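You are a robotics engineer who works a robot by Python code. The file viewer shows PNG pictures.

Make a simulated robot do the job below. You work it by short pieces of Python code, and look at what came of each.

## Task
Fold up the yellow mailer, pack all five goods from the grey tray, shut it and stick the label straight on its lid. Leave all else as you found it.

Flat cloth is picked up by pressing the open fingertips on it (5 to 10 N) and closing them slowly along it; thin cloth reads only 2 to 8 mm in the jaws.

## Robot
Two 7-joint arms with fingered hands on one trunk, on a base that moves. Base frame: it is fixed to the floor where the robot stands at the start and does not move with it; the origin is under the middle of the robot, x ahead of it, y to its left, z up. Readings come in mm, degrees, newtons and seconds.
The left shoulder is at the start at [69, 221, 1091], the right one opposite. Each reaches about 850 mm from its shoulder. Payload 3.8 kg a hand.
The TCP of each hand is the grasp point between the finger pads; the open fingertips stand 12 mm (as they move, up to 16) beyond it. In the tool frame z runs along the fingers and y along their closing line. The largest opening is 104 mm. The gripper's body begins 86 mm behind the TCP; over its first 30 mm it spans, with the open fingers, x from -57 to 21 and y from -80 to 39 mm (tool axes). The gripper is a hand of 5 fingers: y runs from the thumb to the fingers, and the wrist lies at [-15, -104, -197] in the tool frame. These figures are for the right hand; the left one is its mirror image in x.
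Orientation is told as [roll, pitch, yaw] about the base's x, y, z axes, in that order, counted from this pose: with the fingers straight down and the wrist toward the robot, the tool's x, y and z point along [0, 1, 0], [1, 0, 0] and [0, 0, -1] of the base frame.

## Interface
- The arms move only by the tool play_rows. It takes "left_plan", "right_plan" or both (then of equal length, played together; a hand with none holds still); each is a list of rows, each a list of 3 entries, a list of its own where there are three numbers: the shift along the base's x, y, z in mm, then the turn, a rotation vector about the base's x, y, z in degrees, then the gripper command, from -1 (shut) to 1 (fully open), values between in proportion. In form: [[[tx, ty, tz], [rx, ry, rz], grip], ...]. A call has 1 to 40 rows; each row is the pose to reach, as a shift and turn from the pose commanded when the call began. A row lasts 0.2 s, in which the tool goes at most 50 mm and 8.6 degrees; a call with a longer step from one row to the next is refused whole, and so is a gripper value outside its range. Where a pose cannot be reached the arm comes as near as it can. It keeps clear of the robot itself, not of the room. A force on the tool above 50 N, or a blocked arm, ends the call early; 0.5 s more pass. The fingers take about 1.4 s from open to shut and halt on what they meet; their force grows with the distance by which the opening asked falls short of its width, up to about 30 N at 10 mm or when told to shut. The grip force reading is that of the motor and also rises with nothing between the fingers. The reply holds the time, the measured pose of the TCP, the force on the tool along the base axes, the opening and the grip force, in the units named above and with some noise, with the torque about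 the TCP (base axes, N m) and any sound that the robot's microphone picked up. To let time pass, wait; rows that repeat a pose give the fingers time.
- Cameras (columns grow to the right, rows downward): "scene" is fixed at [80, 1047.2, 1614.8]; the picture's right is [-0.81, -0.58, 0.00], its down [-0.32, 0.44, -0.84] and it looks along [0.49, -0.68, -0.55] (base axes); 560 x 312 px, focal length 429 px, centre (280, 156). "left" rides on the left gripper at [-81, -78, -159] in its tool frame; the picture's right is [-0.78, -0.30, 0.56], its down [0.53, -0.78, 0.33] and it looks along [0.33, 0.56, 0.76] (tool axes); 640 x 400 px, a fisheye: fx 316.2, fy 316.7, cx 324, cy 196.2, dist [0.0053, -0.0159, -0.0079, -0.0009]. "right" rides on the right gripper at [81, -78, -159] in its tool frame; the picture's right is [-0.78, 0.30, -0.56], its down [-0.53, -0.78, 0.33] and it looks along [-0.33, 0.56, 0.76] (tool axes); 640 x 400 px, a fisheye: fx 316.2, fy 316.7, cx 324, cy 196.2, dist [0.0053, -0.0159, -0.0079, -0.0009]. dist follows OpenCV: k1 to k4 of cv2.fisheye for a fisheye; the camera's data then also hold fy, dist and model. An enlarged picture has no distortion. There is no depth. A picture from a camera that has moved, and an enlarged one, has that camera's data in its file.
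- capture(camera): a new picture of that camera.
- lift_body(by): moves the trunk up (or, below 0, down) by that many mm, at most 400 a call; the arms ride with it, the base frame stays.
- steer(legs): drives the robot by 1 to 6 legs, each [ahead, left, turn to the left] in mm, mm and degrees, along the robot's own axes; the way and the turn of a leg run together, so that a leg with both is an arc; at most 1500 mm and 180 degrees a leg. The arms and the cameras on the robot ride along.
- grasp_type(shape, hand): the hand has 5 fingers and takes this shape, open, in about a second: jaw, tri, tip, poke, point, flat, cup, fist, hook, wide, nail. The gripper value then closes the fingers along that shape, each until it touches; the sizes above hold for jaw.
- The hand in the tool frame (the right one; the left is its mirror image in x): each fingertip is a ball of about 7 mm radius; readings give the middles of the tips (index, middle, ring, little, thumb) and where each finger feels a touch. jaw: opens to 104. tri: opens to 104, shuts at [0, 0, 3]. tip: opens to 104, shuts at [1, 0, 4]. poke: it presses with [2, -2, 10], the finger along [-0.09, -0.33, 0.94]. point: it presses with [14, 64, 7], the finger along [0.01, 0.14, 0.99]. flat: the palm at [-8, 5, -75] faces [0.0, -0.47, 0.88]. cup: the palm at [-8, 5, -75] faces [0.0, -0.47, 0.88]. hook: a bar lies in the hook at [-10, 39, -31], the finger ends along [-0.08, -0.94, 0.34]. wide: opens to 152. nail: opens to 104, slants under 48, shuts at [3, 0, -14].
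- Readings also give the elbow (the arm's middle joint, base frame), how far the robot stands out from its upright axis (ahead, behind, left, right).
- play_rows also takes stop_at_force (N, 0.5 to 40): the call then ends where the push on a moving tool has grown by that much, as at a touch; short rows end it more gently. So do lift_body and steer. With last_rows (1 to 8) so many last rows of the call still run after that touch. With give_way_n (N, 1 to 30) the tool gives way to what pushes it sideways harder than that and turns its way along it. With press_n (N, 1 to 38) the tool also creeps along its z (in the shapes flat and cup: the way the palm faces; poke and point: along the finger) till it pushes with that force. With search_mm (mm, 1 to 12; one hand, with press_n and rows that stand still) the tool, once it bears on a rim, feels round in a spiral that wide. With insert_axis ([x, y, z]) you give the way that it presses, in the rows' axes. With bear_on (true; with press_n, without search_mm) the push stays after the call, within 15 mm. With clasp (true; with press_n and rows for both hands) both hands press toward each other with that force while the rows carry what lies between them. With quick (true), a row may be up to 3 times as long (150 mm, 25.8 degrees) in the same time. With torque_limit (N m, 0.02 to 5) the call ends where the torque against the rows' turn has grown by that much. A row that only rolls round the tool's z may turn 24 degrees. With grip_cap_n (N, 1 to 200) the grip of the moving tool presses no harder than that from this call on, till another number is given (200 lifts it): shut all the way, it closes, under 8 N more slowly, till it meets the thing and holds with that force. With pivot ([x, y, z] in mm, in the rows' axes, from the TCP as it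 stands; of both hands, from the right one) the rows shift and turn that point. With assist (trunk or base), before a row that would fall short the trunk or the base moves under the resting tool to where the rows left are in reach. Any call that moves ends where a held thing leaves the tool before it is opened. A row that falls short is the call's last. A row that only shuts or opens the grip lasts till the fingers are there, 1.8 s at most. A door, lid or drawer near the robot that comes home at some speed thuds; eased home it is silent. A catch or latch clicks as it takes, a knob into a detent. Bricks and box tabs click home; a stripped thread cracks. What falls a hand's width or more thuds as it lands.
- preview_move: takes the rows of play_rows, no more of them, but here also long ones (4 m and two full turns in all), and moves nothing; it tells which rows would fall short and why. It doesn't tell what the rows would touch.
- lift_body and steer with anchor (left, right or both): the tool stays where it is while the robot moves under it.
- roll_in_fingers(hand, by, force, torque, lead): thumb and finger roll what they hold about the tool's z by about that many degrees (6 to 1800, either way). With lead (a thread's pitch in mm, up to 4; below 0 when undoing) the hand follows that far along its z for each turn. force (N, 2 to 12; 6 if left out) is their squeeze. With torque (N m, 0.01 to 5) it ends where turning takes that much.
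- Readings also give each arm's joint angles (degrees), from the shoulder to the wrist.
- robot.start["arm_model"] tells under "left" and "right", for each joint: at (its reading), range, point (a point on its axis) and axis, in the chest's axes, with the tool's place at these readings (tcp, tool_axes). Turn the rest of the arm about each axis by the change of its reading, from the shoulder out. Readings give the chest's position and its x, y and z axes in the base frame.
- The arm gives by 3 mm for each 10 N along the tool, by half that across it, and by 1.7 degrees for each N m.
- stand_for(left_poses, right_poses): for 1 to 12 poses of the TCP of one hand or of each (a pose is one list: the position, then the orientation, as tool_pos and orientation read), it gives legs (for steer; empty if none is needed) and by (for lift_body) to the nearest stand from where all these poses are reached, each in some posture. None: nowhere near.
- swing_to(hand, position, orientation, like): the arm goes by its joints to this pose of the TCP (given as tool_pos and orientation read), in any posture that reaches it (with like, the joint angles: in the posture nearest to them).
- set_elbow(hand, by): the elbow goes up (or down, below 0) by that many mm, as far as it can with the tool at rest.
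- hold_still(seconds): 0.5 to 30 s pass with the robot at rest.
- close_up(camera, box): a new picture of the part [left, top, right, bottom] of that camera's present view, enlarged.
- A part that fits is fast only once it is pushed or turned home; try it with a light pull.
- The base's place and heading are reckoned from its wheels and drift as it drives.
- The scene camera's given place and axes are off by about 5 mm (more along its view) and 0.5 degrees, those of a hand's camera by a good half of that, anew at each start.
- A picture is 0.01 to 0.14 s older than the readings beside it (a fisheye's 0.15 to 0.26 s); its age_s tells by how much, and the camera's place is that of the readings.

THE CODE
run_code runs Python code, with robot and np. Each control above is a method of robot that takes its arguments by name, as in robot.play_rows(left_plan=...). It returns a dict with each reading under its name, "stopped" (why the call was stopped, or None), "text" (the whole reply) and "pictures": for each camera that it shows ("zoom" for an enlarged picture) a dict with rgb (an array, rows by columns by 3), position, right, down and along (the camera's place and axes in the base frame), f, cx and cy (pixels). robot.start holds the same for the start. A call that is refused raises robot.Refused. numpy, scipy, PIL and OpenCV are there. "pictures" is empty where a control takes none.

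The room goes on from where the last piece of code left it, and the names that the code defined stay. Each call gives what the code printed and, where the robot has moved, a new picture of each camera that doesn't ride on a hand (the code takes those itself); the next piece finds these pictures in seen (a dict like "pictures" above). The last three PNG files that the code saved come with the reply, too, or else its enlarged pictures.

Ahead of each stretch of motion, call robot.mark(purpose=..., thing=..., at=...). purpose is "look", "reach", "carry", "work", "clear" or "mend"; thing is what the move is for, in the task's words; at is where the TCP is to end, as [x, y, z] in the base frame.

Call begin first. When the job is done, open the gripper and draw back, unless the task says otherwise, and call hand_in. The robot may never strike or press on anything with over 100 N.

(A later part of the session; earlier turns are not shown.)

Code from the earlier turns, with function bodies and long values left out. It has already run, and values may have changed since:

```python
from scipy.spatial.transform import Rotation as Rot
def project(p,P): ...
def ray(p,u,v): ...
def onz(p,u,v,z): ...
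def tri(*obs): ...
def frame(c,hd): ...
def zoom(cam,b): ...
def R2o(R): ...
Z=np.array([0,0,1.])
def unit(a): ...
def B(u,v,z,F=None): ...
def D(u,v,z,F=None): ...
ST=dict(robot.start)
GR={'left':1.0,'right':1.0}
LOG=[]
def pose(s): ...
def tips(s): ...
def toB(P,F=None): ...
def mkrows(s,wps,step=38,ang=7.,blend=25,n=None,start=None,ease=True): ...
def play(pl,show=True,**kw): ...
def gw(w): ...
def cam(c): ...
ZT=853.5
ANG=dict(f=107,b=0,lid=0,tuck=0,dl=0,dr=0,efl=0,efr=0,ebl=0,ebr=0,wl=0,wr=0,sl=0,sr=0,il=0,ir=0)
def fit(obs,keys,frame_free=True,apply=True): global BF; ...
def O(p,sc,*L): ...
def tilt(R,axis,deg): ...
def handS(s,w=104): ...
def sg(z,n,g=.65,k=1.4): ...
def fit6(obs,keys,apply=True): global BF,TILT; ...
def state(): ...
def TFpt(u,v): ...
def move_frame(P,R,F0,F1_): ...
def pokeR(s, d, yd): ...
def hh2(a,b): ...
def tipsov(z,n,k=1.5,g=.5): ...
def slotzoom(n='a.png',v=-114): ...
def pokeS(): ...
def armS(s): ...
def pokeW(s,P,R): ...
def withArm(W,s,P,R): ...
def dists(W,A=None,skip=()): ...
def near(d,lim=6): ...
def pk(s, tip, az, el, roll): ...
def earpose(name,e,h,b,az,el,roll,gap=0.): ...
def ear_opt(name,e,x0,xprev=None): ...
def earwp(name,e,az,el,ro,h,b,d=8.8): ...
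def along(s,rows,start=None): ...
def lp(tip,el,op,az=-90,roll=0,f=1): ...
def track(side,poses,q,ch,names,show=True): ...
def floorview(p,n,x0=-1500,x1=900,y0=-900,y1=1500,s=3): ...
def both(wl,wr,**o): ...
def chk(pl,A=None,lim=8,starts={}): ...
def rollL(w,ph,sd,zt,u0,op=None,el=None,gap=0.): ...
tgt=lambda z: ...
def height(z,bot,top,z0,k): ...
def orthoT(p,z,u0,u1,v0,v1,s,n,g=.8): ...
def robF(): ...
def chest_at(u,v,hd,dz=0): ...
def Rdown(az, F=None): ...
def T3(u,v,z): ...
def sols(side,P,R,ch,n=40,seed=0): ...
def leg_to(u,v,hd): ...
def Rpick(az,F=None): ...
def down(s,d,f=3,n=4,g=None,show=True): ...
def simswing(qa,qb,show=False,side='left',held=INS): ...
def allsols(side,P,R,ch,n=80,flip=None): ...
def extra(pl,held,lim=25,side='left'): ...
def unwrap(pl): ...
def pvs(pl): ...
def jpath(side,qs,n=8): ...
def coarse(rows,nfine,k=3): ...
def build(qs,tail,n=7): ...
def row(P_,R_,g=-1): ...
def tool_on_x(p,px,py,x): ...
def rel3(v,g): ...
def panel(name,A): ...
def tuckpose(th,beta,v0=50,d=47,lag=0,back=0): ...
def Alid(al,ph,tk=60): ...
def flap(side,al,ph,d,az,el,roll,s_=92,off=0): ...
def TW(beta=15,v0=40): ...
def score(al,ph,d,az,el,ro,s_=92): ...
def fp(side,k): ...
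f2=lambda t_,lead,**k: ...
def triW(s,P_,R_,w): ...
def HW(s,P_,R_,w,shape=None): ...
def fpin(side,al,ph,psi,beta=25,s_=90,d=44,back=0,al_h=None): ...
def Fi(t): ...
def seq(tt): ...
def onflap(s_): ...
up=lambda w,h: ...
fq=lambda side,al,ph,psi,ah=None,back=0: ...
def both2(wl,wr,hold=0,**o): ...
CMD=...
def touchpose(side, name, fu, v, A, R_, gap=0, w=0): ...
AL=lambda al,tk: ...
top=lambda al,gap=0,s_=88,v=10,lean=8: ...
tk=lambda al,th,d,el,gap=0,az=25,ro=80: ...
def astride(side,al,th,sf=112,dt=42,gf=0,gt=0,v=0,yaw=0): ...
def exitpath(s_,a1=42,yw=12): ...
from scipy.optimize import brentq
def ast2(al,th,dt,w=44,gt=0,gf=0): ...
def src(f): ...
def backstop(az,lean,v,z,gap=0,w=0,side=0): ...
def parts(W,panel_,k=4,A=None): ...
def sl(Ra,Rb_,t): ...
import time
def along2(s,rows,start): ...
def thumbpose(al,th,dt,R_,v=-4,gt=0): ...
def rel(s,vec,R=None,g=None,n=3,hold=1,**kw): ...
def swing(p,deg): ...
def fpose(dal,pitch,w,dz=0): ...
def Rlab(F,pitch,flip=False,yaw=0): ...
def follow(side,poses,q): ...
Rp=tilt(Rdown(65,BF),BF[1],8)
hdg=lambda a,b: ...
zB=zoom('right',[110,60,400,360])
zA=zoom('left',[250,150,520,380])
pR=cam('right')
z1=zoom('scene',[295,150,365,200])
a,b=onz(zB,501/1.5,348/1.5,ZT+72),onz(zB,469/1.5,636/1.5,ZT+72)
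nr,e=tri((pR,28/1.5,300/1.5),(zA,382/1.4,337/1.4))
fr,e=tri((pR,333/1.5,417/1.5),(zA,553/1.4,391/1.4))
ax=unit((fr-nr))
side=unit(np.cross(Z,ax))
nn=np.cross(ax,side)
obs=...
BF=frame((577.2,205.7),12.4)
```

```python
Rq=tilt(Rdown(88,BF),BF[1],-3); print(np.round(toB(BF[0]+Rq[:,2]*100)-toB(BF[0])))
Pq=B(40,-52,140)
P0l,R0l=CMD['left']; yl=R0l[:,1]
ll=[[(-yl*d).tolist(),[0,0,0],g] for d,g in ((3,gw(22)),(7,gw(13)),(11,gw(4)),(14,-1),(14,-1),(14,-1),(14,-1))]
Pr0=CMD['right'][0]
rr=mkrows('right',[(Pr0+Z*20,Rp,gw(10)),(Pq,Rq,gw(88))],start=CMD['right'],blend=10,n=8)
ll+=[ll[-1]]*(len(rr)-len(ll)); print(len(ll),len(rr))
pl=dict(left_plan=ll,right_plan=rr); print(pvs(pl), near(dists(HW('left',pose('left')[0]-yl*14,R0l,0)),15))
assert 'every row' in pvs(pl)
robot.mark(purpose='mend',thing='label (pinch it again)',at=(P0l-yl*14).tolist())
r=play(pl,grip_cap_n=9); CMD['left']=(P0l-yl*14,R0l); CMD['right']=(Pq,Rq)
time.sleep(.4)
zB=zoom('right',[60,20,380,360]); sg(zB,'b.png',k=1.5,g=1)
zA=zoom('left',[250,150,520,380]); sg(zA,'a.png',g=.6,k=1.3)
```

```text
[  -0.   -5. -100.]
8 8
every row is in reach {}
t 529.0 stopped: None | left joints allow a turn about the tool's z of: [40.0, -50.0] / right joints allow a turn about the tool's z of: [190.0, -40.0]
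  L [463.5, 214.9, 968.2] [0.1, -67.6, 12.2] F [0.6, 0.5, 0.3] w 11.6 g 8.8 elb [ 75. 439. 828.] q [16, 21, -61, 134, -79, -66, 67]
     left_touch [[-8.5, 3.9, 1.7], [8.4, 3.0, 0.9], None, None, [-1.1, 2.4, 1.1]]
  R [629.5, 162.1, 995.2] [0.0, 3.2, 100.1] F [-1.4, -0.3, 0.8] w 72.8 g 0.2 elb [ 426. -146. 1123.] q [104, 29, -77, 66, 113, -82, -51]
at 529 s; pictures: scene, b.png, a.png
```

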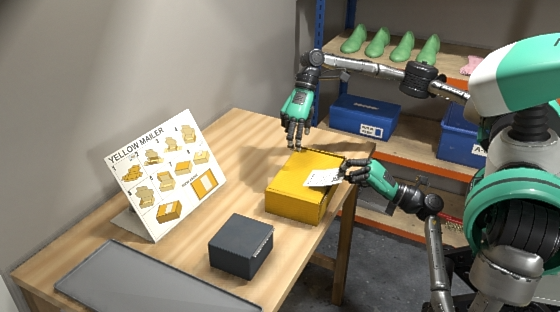

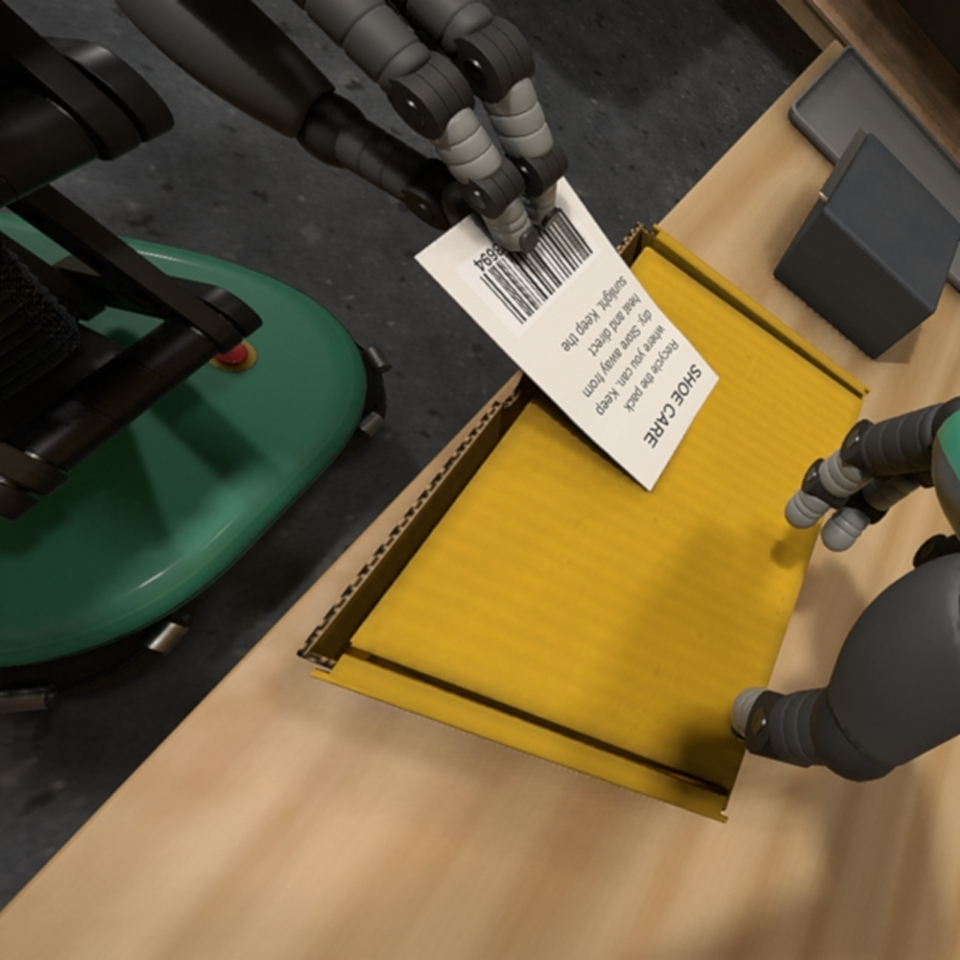

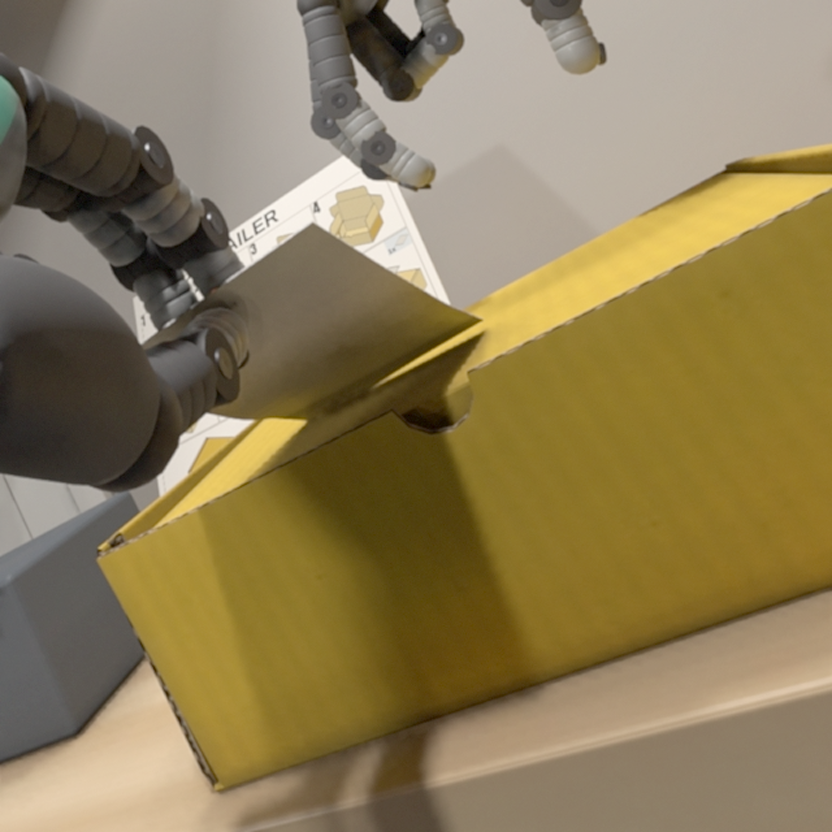

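```python
print(ST['left_fingertips'])
offL=pose('left')[0]-CMD['left'][0]; print(toB(pose('left')[0]),offL)
Rh=Rlab(BF,10,yaw=5.0); Ph=B(-40,2,141)-offL
wl=[(CMD['left'][0]+D(0,0,28),Rlab(BF,12)),(B(-65,12,146)-offL,Rh),(Ph,Rh)]
rows=mkrows('left',wl,start=CMD['left'],step=18,blend=15); rows+=[rows[-1]]
print(len(rows),pvs(dict(left_plan=rows)))
robot.mark(purpose='mend',thing='label (back over the lid)',at=Ph.tolist())
r=play(dict(left_plan=rows)); CMD['left']=(Ph,Rh)
time.sleep(.6)
zB=zoom('right',[100,40,400,360]); sg(zB,'b.png',k=1.5,g=1)
zA=zoom('left',[250,130,520,360]); sg(zA,'a.png',g=.7,k=1.3)
print(toB(pose('left')[0]),ST['left_fingertips'],ST['right_fingertips'])
```

```text
[[-8.5, 9.5, 2.5], [8.9, 10.4, 1.9], [24.9, -4.8, -66.1], [37.5, -6.0, -70.9], [-0.9, -4.1, -0.2]]
[-109.1   33.4  114.7] [-1.39241017  0.36397533 -1.31942604]
8 every row is in reach
t 531.0 stopped: None | left joints allow a turn about the tool's z of: [280.0, -50.0]
  L [537.9, 200.4, 994.1] [0.7, -79.6, 16.8] F [-0.5, 1.2, 0.0] w 4.1 g 9.2 elb [135. 401. 827.] q [27, 11, -58, 114, -89, -64, 76]
     left_touch [[-8.0, 3.1, 2.0], [8.5, 1.7, 1.8], None, None, [-1.1, 1.6, 2.2]]
  R [629.5, 162.1, 995.2] [0.0, 3.2, 100.1] F [0.4, -0.2, -0.5] w 89.1 g 0.0 elb [ 426. -146. 1123.] q [104, 29, -77, 66, 113, -82, -51]
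[-39.5   3.3 140.6] [[-8.4, 8.5, 3.6], [9.1, 7.2, 2.9], [24.9, -4.8, -66.1], [37.5, -6.0, -70.9], [-1.0, -3.5, 1.6]] [[9.3, 51.2, 4.5], [-8.9, 50.6, 3.9], [-25.0, -6.3, -55.7], [-36.0, -7.5, -61.2], [0.3, -52.2, 3.1]]
at 531 s; pictures: scene, b.png, a.png
```

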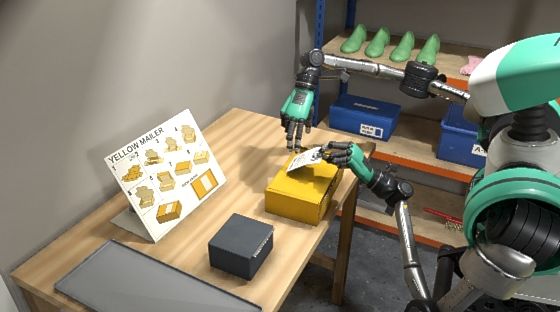

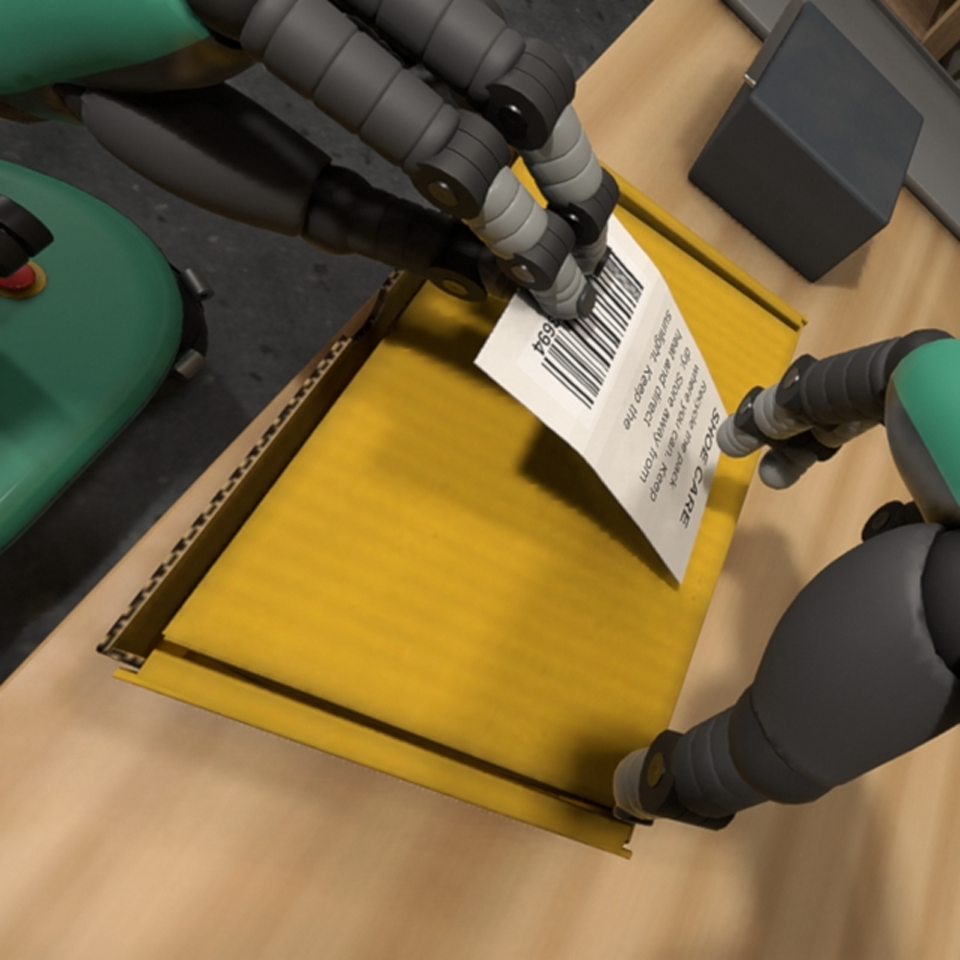

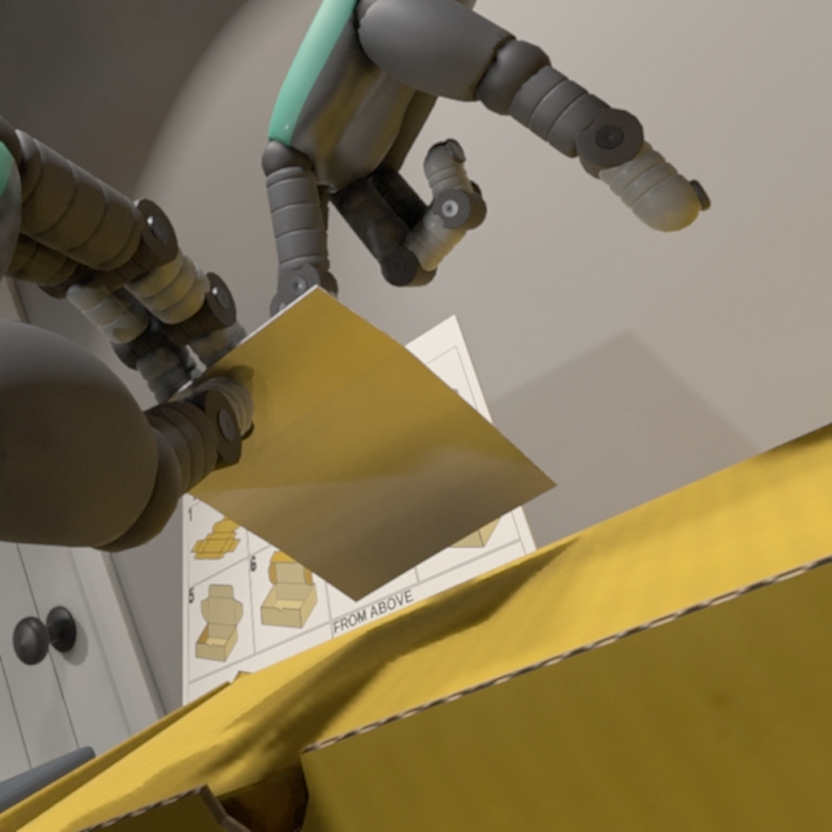

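```python
Lq={}
for k,b,a in (('fr',(680,583),(556,485)),('nr',(474,363),(317,285))):
    X,e=tri((zB,b[0]/1.5,b[1]/1.5),(zA,a[0]/1.3,a[1]/1.3)); Lq[k]=X; print(k,toB(X),e)
o,d=ray(zA,358/1.3,601/1.3); t=brentq(lambda t:np.linalg.norm(o+d*t-Lq['fr'])-75.5,(Lq['fr']-o)@d,600); Lq['fl']=o+d*t; print('fl',toB(Lq['fl']), project(zB,Lq['fl'])*1.5)
wb,wf,wl_=[onz(zB,u/1.5,v/1.5,ZT+76) for u,v in ((631,858),(114,676),(807,322))]; lf=onz(zB,163/1.5,635/1.5,ZT+71)
print(toB(wb),toB(wf),toB(wl_),toB(lf))
print('box back',hdg(wl_,wb),'box side',np.degrees(np.arctan2(*(wb-wf)[[1,0]])),'label far edge',hdg(Lq['fl'],Lq['fr']),'label side',np.degrees(np.arctan2(*(Lq['fr']-Lq['nr'])[[1,0]])))
```

```text
fr [ 52.3 -35.8  88.1] [0.1, 0.1]
nr [-44.7 -34.7 147.4] [0.1, 0.1]
fl [50.6 39.4 81.8] [[728.38333045 421.85820556]]
[  74.5 -121.1   76. ] [ -75.6 -121.7   76. ] [ 74.  121.2  76. ] [ -73.  -109.4   71. ]
box back 12.523301294390103 box side 12.626548322504428 label far edge 13.669656041007824 label side 11.769636204094036
at 531 s; pictures: none, as the robot has not moved
```

```python
P0l=CMD['left'][0]; R22=tilt(Rh,BF[2],12); print(R2o(R22))
wl=[(P0l+D(0.5,-1,-8),Rh),(P0l+D(0.5,-1,-14),Rh),(P0l+D(0,-1.5,-29),R22)]
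Ppress=B(40,-51,108)
wr=[(Ppress,Rq)]
ll=mkrows('left',wl,start=CMD['left'],step=6,ang=3,blend=3)
rr=mkrows('right',wr,start=CMD['right'],n=len(ll))
pl=dict(left_plan=ll+[ll[-1]],right_plan=rr+[rr[-1]]); print(len(ll),pvs(pl))
offL=pose('left')[0]-CMD['left'][0]
for a,b in list(zip(along2('left',ll,CMD['left']),along2('right',rr,CMD['right'])))[-2:]:
    Wa,Wb=HW('left',a[0]+offL,a[1],0),HW('right',*b); print(toB(a[0]+offL),near(dists(Wa),10),toB(b[0]),hh2(Wa,Wb))
print(hh2(Wa,HW('right',B(40,-51,85),Rq,88)))
assert 'every row' in pvs(pl) and hh2(Wa,Wb)[0]>20 and min(v[0] for v in dists(Wa).values())>0
robot.mark(purpose='mend',thing='label (lay it on the lid again)',at=wl[-1][0].tolist())
r=play(pl); CMD['left']=wl[-1]; CMD['right']=wr[-1]
time.sleep(.4)
zB=zoom('right',[100,40,400,360]); sg(zB,'b.png',k=1.5,g=1)
z1=zoom('scene',[255,135,365,225]); sg(z1,'c.png',g=.9)
print(toB(pose('left')[0]),toB(tips('right')),ST['left_fingertips'])
```

```text
[  2.77515064 -68.02102242  14.71753601]
8 every row is in reach
[-39.5   1.8 113.2] {'f': (3.5, 'th2'), 'lid': (7.7, 'th2'), 'tuck': (7.7, 'th2')} [ 40.  -51.1 110.3] (50.0, 'i0', 'i2')
[-39.5   1.8 111.6] {'f': (3.1, 'th2'), 'lid': (7.1, 'th2'), 'tuck': (7.1, 'th2')} [ 40. -51. 108.] (49.9, 'i0', 'i2')
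(46.4, 'i0', 'i3')
t 533.1 stopped: None | left joints allow a turn about the tool's z of: [320.0, -40.0] / right joints allow a turn about the tool's z of: [200.0, -40.0]
  L [537.4, 197.3, 964.2] [2.9, -67.5, 14.6] F [-0.5, -0.7, 0.1] w 4.1 g 8.7 elb [126. 382. 823.] q [24, 8, -57, 117, -78, -65, 66]
     left_touch [[-7.8, 3.5, 2.0], [9.2, 1.7, 1.5], None, None, [-0.5, 2.3, 1.7]]
  R [628.8, 164.2, 962.5] [0.0, 3.2, 100.1] F [0.2, -0.8, 0.0] w 89.1 g 0.0 elb [ 422. -148. 1112.] q [101, 30, -80, 68, 113, -78, -52]
[-40.7   0.3 110.7] [[  34.2   -0.4  101.6]
 [  52.4   -1.7  102.3]
 [  66.3  -55.8  165. ]
 [  77.3  -57.1  170.5]
 [  39.1 -103.8  108.8]] [[-8.4, 8.5, 3.6], [9.1, 7.2, 2.9], [24.9, -4.8, -66.1], [37.5, -6.0, -70.9], [-1.0, -3.5, 1.6]]
at 533 s; pictures: scene, b.png, c.png
```

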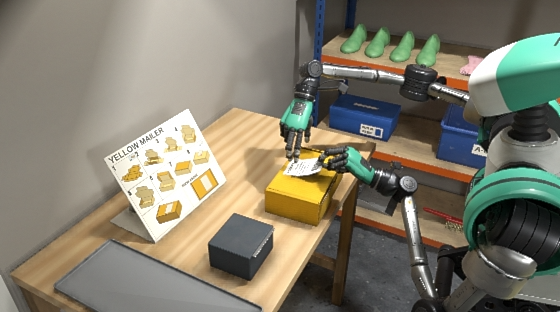

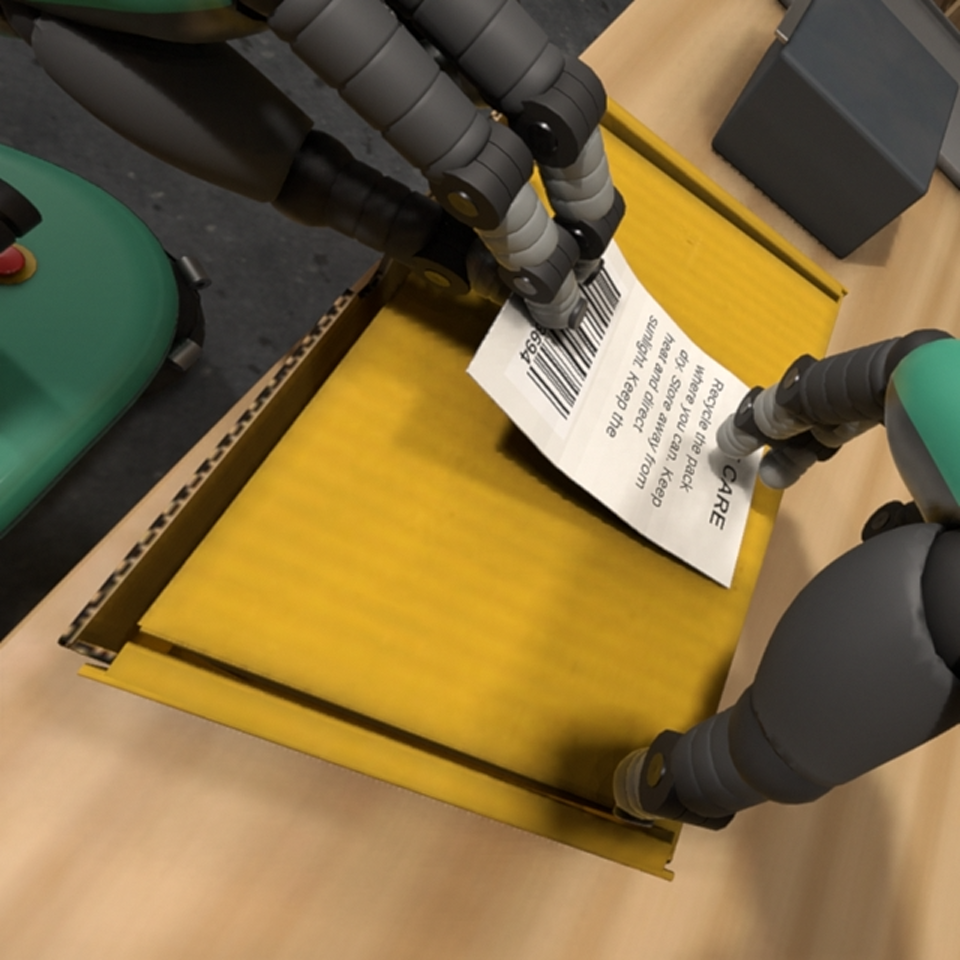

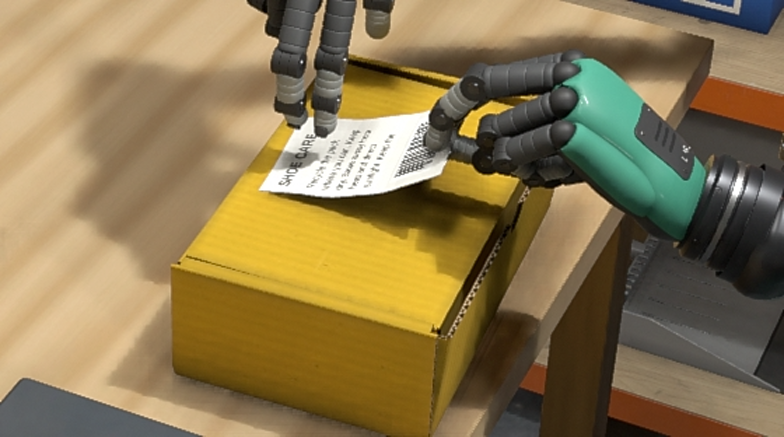

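```python
f_=lambda u,v,z=75: onz(zB,u/1.5,v/1.5,ZT+z)
a,b=f_(757,470),f_(730,588); c,d=f_(782,495),f_(718,712)
print(toB(a),toB(b),hdg(a,b),'| hinge',toB(c),toB(d),hdg(c,d))
z1c=dict(z1); z1c['position']=np.array(z1['position'])+[-7.5,-3,0]
g_=lambda u,v,z=75: onz(z1c,u/1.4,v/1.4,ZT+z)
a,b=g_(259,190),g_(303,124); c,d=g_(186,256),g_(345,66); print(toB(a),toB(b),hdg(a,b),'| hinge',toB(c),toB(d),hdg(c,d))
zs=zoom('scene',[280,150,330,185]); sg(zs,'c.png',g=.9,k=1.6)
```

```text
[57.9 12.8 75. ] [ 62.3 -34.1  75. ] 17.769583066707508 | hinge [71.4  9.4 75. ] [ 71.9 -73.3  75. ] 12.757195331845892
[59.5 45.3 75. ] [ 61.8 -26.8  75. ] 14.216318457420956 | hinge [ 71.8 117.3  75. ] [ 62.1 -96.8  75. ] 9.795787748642011
at 533 s; pictures: c.png
```

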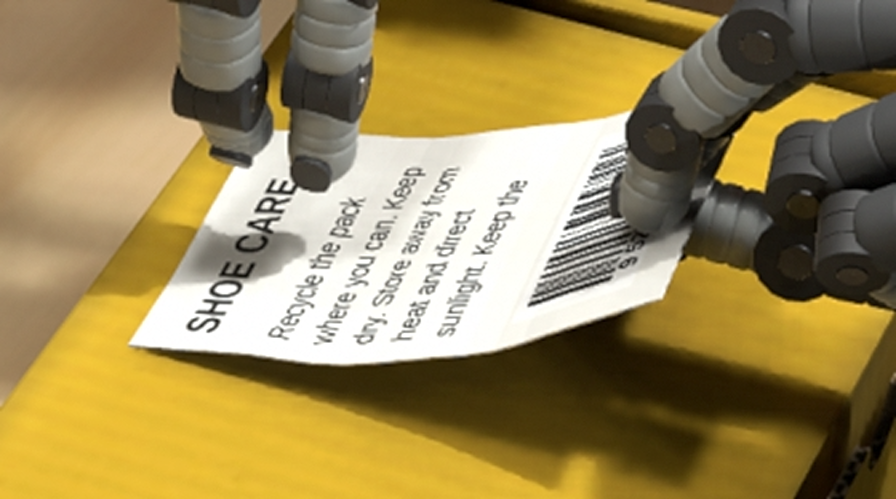

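```python
zA=zoom('left',[290,200,450,330]); sg(zA,'a.png',g=.7,k=1.5)
zB2=zoom('right',[250,150,350,270]); sg(zB2,'b.png',k=1.3,g=1)
```

```text
at 533 s; pictures: a.png, b.png
```

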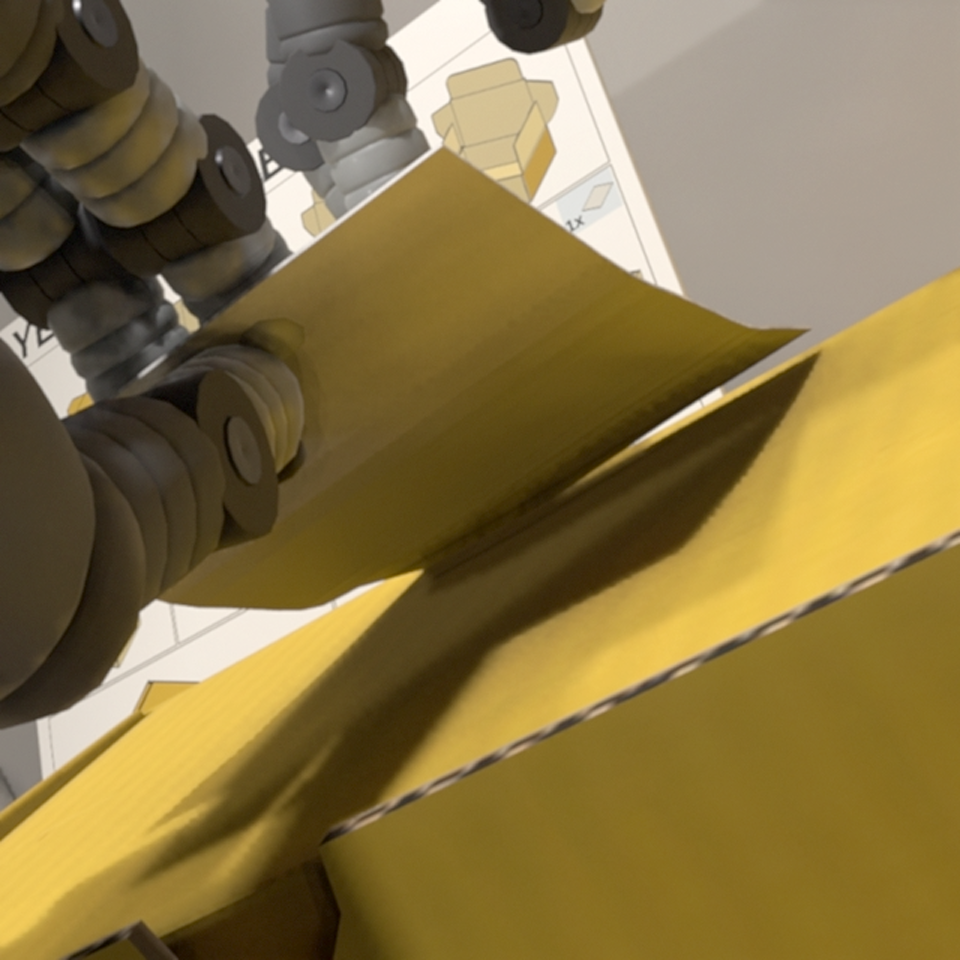

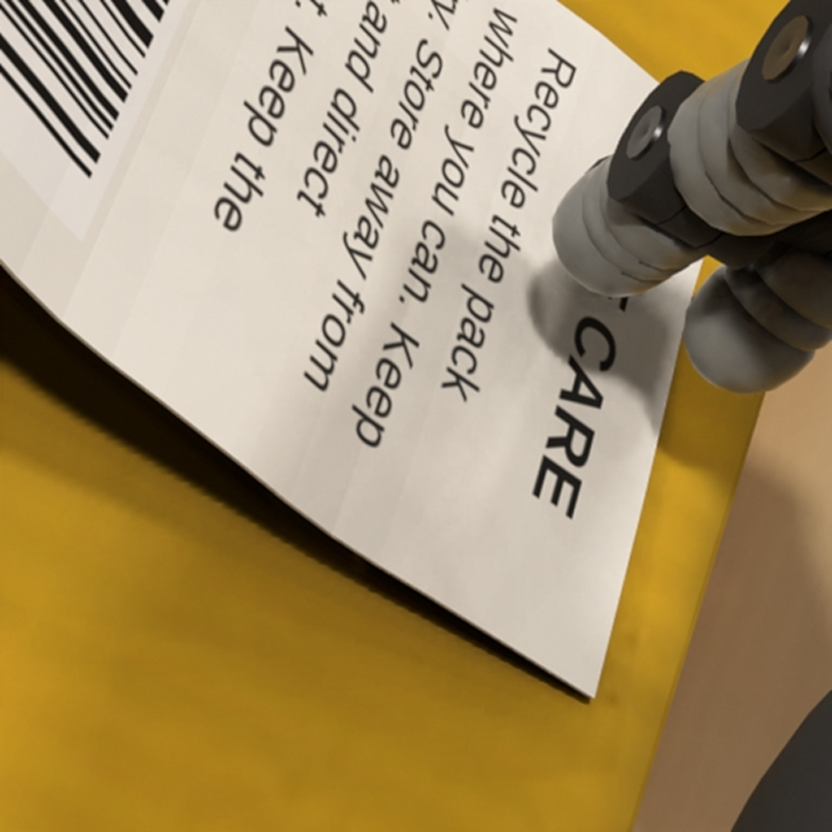

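```python
fr,e=tri((zA,811/1.5,329/1.5),(zB2,594/1.3,698/1.3)); print(toB(fr),e)
nr,e=tri((zA,443/1.5,146/1.5),(zB,467/1.5,370/1.5)); print(toB(nr),e)
# far-edge plane from the right camera, height from the left camera's view
o,d=ray(zB2,703/1.3,260/1.3)
for roll in (3,4.5,6):
    t=brentq(lambda t:(fr[2]-(o+d*t)[2])-np.linalg.norm(o+d*t-fr)*np.sin(np.radians(roll)),150,330); X=o+d*t; h=unit(X-fr); fl=fr+h*75.5
    print(roll,toB(fl),'h in box',np.round([h@BF[1],h@BF[2],h[2]],3),project(zA,fl)*1.5,'dot with side',round(float((fr-nr)@h),1))
```

```text
[ 60.9 -35.6  76.9] [0.6, 0.6]
[-45.3 -37.8 118.5] [0.9, 0.9]
3 [57.6 39.7 73. ] h in box [-0.043  0.998 -0.052] [[424.7922787  570.89264704]] dot with side -0.2
4.5 [58.7 39.6 71. ] h in box [-0.028  0.997 -0.078] [[433.74004086 579.24874322]] dot with side 2.5
6 [59.9 39.5 69. ] h in box [-0.013  0.994 -0.105] [[442.96766435 587.37814523]] dot with side 5.1
at 533 s; pictures: none, as the robot has not moved
```

```python
P0l,R0l=CMD['left']; Rn=Rot.from_rotvec(BF[1]*3-Z*2.3,degrees=True).as_matrix()@R0l
wl=[(P0l+D(1,0,-0.5),Rn)]; wr=[(B(39,-51,95),Rq)]
ll=mkrows('left',wl,start=CMD['left'],n=3,ease=False); rr=mkrows('right',wr,start=CMD['right'],n=3,ease=False)
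robot.mark(purpose='work',thing='label (press its far end on)',at=B(39,-51,86).tolist())
r=play(dict(left_plan=ll,right_plan=rr)); CMD['left']=wl[-1]; CMD['right']=wr[-1]
r=play(dict(right_plan=[[[0,0,0],[0,0,0],GR['right']]]*7),press_n=10,bear_on=True)
print(toB(pose('right')[0]),toB(tips('right')))
time.sleep(.3)
zB=zoom('right',[100,40,400,360]); sg(zB,'b.png',k=1.5,g=1)
zs=zoom('scene',[275,145,335,190]); sg(zs,'c.png',g=.9,k=1.6)
```

```text
t 534.1 stopped: None | left joints allow a turn about the tool's z of: [310.0, -40.0] / right joints allow a turn about the tool's z of: [200.0, -40.0]
  L [538.6, 197.5, 964.4] [10.4, -67.7, 5.2] F [0.3, -0.2, 0.2] w 4.1 g 9.7 elb [128. 396. 825.] q [24, 10, -56, 119, -76, -63, 64]
     left_touch [[-7.7, 2.5, 2.3], [9.2, 1.1, 0.9], None, None, [-0.8, 2.2, 2.7]]
  R [627.5, 162.7, 948.9] [0.0, 3.2, 100.1] F [-0.3, 0.3, -0.1] w 89.1 g 0.0 elb [ 424. -154. 1104.] q [100, 31, -80, 69, 112, -77, -52]
t 535.7 stopped: None | right joints allow a turn about the tool's z of: [200.0, -50.0]
  L [538.8, 197.6, 963.9] [10.5, -67.7, 5.2] F [2.1, 1.2, -1.7] w 4.1 g 9.0 elb [128. 396. 825.] q [24, 10, -56, 118, -76, -63, 64]
     left_mean force [1.6, 0.28, -0.95]
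     left_touch [[-8.0, 2.8, 1.7], [9.4, 1.8, 1.8], None, None, [-1.7, 1.7, 1.8]]
  R [626.5, 162.5, 941.4] [-0.5, 2.1, 100.1] F [-0.4, -2.0, 10.1] w 87.9 g 0.1 elb [ 420. -155. 1099.] q [98, 32, -79, 70, 112, -76, -53]
     right_mean force [-0.2, -0.18, 6.12]
     right_touch [None, [-12.2, 52.0, 11.2], None, None, None]
[ 38.9 -52.8  87.9] [[  31.7   -1.5   81.4]
 [  49.5   -2.8   82.6]
 [  63.2  -58.   144. ]
 [  74.1  -59.4  149.6]
 [  36.5 -105.    86.7]]
at 536 s; pictures: scene, b.png, c.png
```

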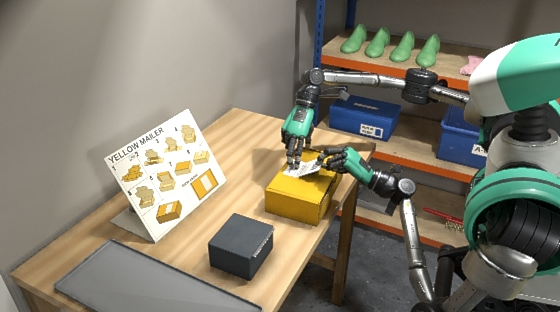

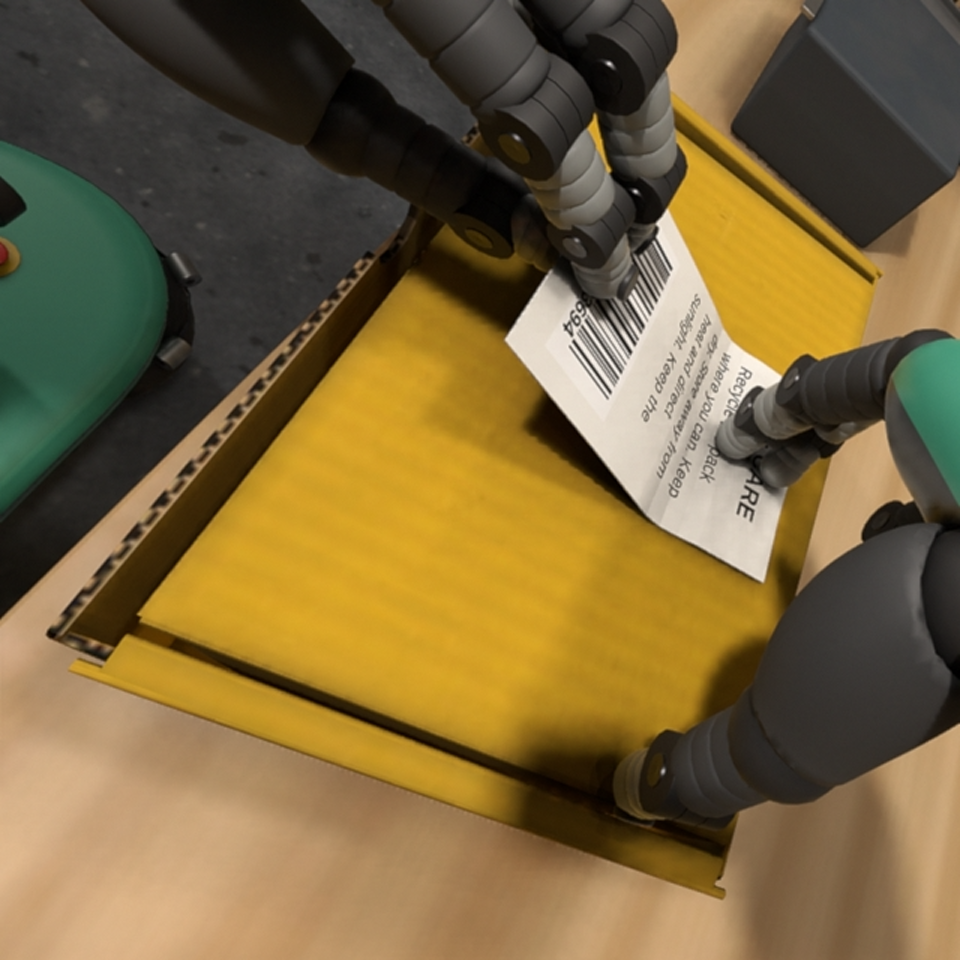

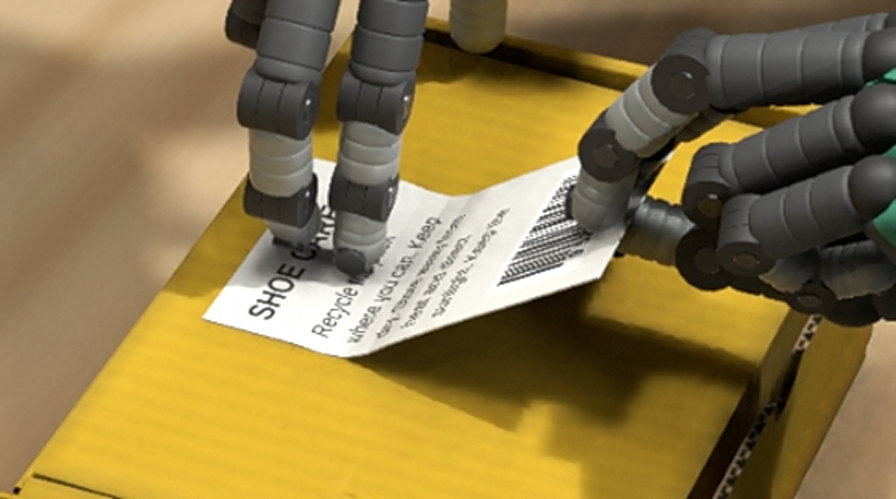

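```python
f_=lambda u,v,z=74: onz(zB,u/1.5,v/1.5,ZT+z)
a,b,h_=f_(786,490),f_(764,582),f_(660,527,73.5); print(toB(a),toB(b),toB(h_),hdg(a,b),np.degrees(np.arctan2(*(b-h_)[[1,0]])))
print('box side',np.degrees(np.arctan2(*(f_(725,897,76)-f_(70,669,76))[[1,0]])),'box back',hdg(f_(882,274,76),f_(725,897,76)))
P0l,R0l=CMD['left']
robot.mark(purpose='clear',thing='label',at=(P0l+D(-32,0,2)).tolist())
ll=[[D(.5,0,.5).tolist(),[0,0,0],gw(12)],[D(0,0,2).tolist(),[0,0,0],gw(18)],[D(-1,0,3).tolist(),[0,0,0],gw(20)],[D(-1,0,3).tolist(),[0,0,0],gw(20)]]
r=play(dict(left_plan=ll)); CMD['left']=(P0l+D(-1,0,3),R0l); print(ST['left_fingertips'])
time.sleep(.3)
zs=zoom('scene',[275,145,335,190]); sg(zs,'c.png',g=.9,k=1.6)
zA=zoom('left',[290,200,450,330]); sg(zA,'a.png',g=.7,k=1.3)
```

```text
[59.6 -2.3 74. ] [ 61.3 -36.6  74. ] [ 21.6 -37.9  73.5] 15.196975882131806 14.225857629305684
box side 12.61133040617068 box back 12.452509427702854
t 538.2 stopped: None | left joints allow a turn about the tool's z of: [310.0, -40.0]
  L [537.5, 198.4, 966.1] [10.5, -67.7, 5.2] F [0.0, 0.3, 0.6] w 19.0 g 0.0 elb [125. 396. 823.] q [24, 10, -56, 119, -75, -63, 64]
  R [626.4, 162.0, 941.8] [-0.5, 2.0, 100.0] F [0.0, -1.8, 9.6] w 88.9 g 0.1 elb [ 420. -155. 1099.] q [98, 32, -79, 70, 112, -76, -53]
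     right_touch [None, [-13.4, 53.2, 11.9], None, None, None]
[[-9.0, 17.5, 3.8], [8.6, 16.9, 4.8], [24.8, -7.2, -55.6], [36.3, -8.1, -61.6], [0.9, -17.9, 3.1]]
at 538 s; pictures: scene, c.png, a.png
```

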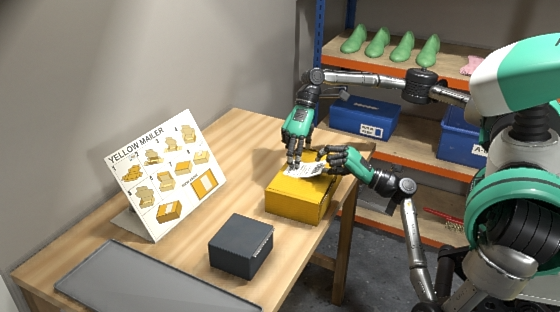

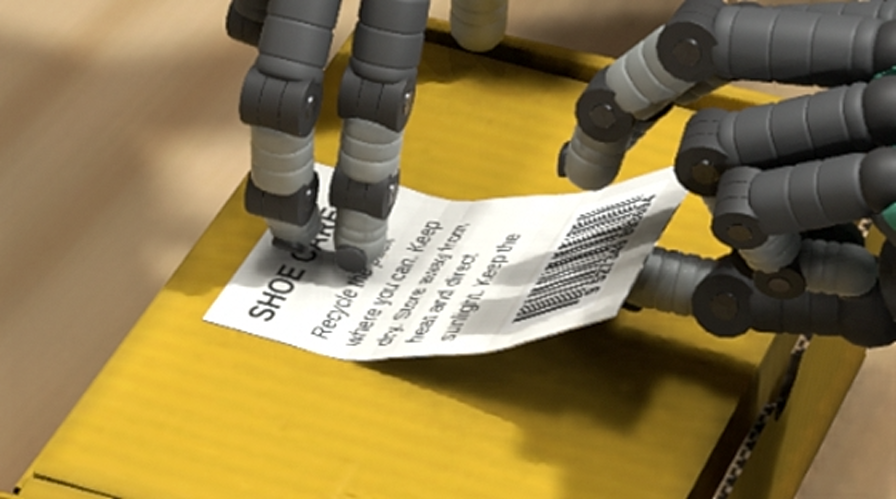

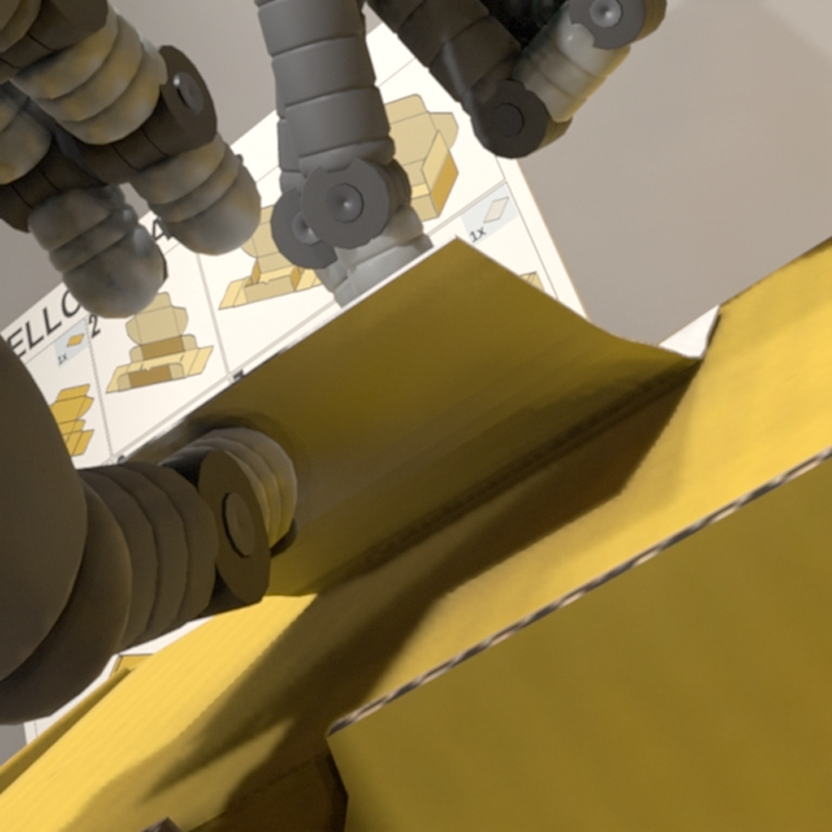

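```python
P0l,R0l=CMD['left']; tg=P0l+D(-36,0,-1)
ll=mkrows('left',[(tg,R0l)],start=CMD['left'],step=6,ease=False)
robot.mark(purpose='clear',thing='label',at=tg.tolist())
r=play(dict(left_plan=ll),stop_at_force=5); CMD['left']=(tg,R0l) if not r['stopped'] else pose('left')
time.sleep(.6)
zs=zoom('scene',[275,145,345,195]); sg(zs,'c.png',g=.9,k=1.6)
zB=zoom('right',[100,40,400,360]); sg(zB,'b.png',k=1.5,g=1)
```

```text
t 540.2 stopped: None | left joints allow a turn about the tool's z of: [290.0, -50.0]
  L [502.6, 190.5, 966.2] [10.5, -67.7, 5.2] F [-0.1, -0.1, -0.8] w 18.4 g 0.0 elb [104. 397. 818.] q [20, 11, -60, 123, -79, -65, 62]
  R [626.4, 162.2, 941.9] [-0.5, 2.0, 99.9] F [-0.2, -1.3, 8.8] w 88.9 g 0.1 elb [ 420. -155. 1099.] q [98, 32, -79, 70, 112, -76, -53]
     right_touch [None, [-12.8, 51.8, 12.0], None, None, None]
at 540 s; pictures: scene, c.png, b.png
```

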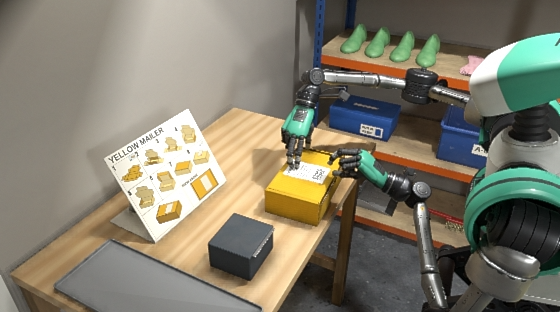

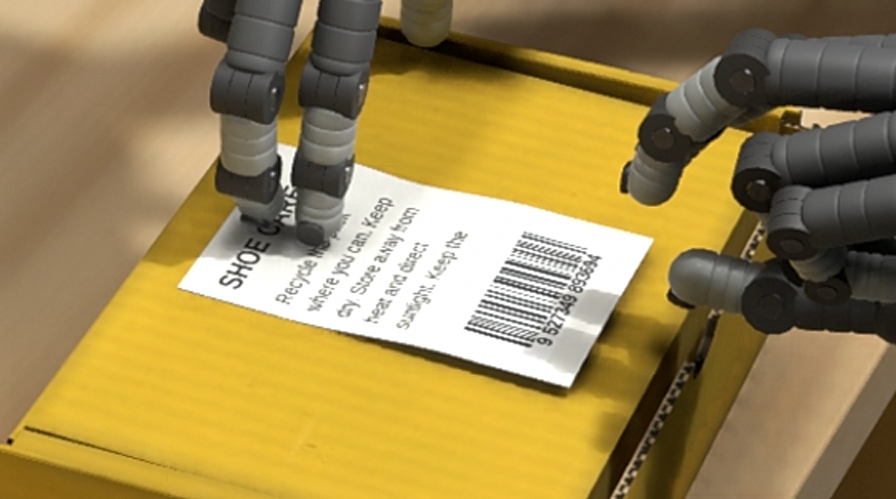

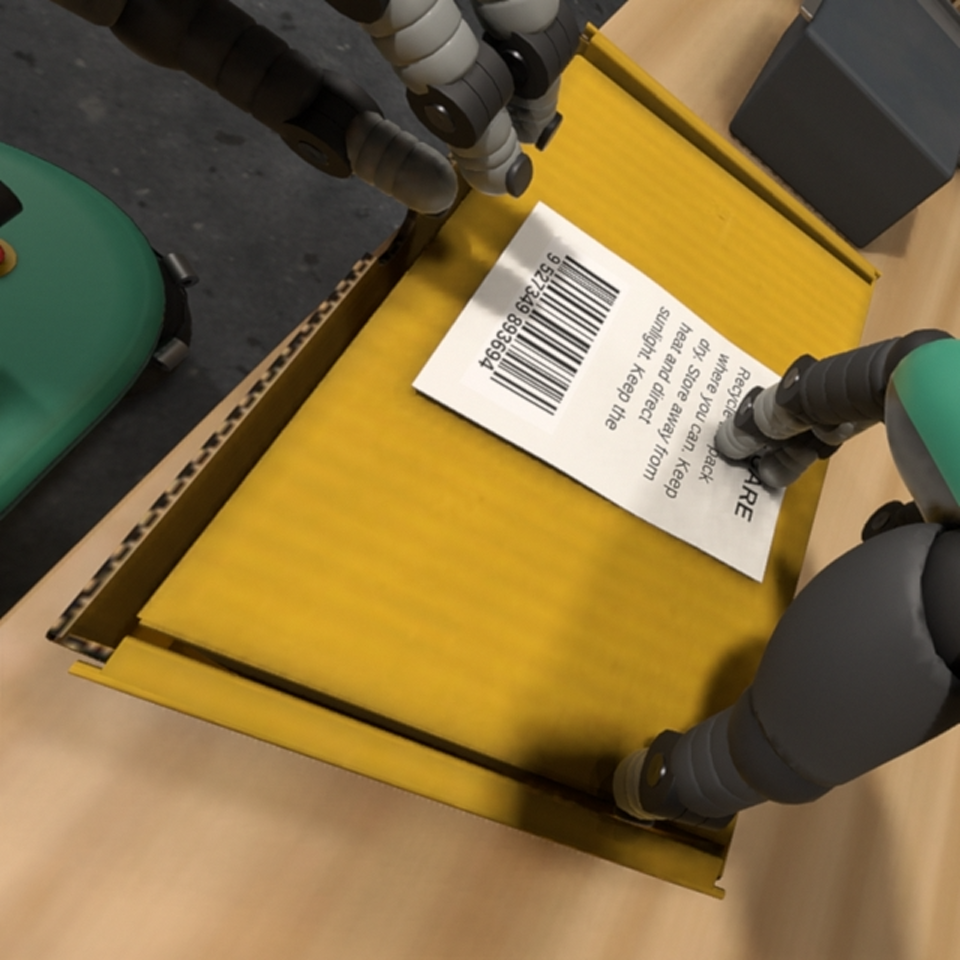

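```python
f_=lambda u,v,z=74: onz(zB,u/1.5,v/1.5,ZT+z)
nl_,nr_,fr_=f_(540,201,76),f_(413,385,76),f_(761,582,74.5); print(toB(nl_),toB(nr_),toB(fr_),hdg(nl_,nr_),np.degrees(np.arctan2(*(fr_-nr_)[[1,0]])))
P0l,R0l=CMD['left']; offL=pose('left')[0]-P0l
Rbr=Rlab(BF,25)
u=brentq(lambda u:dists(HW('left',B(u,5,50),Rbr,18))['f'][0]-2.0,-130,-88); Pbr=B(u,5,50); print(u,near(dists(HW('left',Pbr,Rbr,18)),25))
wl=[(B(-104,3,105)-offL,R0l),(B(-106,5,58)-offL,Rbr),(Pbr-offL,Rbr)]
ll=mkrows('left',wl,start=CMD['left'],step=22,blend=12)
print(len(ll),pvs(dict(left_plan=ll)))
for a in along2('left',ll,CMD['left']): print(toB(a[0]+offL),near(dists(HW('left',a[0]+offL,a[1],a[2])),15))
print(hh2(HW('left',Pbr,Rbr,18),HW('right',B(-38,-52,84),Rq,88)))
print(robot.preview_move(right_plan=[[[0,0,0],[0,0,0],GR['right']]])['text'], tips('right'))
```

```text
[-57.3  36.4  76. ] [-57.1 -39.4  76. ] [ 58.3 -37.3  74.5] 12.516213512668449 13.416976185368
-101.87467201728661 {'f': (2.0, 'm0'), 'lid': (12.3, 'i0'), 'tuck': (11.7, 'i0')}
5 every row is in reach
[-86.    1.8 110. ] {'f': (14.5, 'th1')}
[-102.9    3.1  100.1] {}
[-105.1    4.1   79.9] {}
[-105.3    4.9   59.5] {'f': (4.2, 'm0')}
[-101.9    5.    50. ] {'f': (1.5, 'm0'), 'lid': (11.6, 'i0'), 'tuck': (11.2, 'i0')}
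(36.4, 'i0', 'i0')
every row is in reach
right fingertips at the last pose, as now bent (base frame): [[609.0, 210.0, 929.0], [627.0, 214.0, 929.0], [652.0, 163.0, 992.0], [663.0, 164.0, 998.0], [636.0, 111.0, 935.0]] [[ 608.50759625  210.85725063  935.53495095]
 [ 626.65610148  213.8522588   936.40194823]
 [ 651.29494914  162.13446995  998.00184679]
 [ 662.25607107  163.02833707 1003.63609985]
 [ 635.11897552  110.65502942  940.62114376]]
at 540 s; pictures: scene
```

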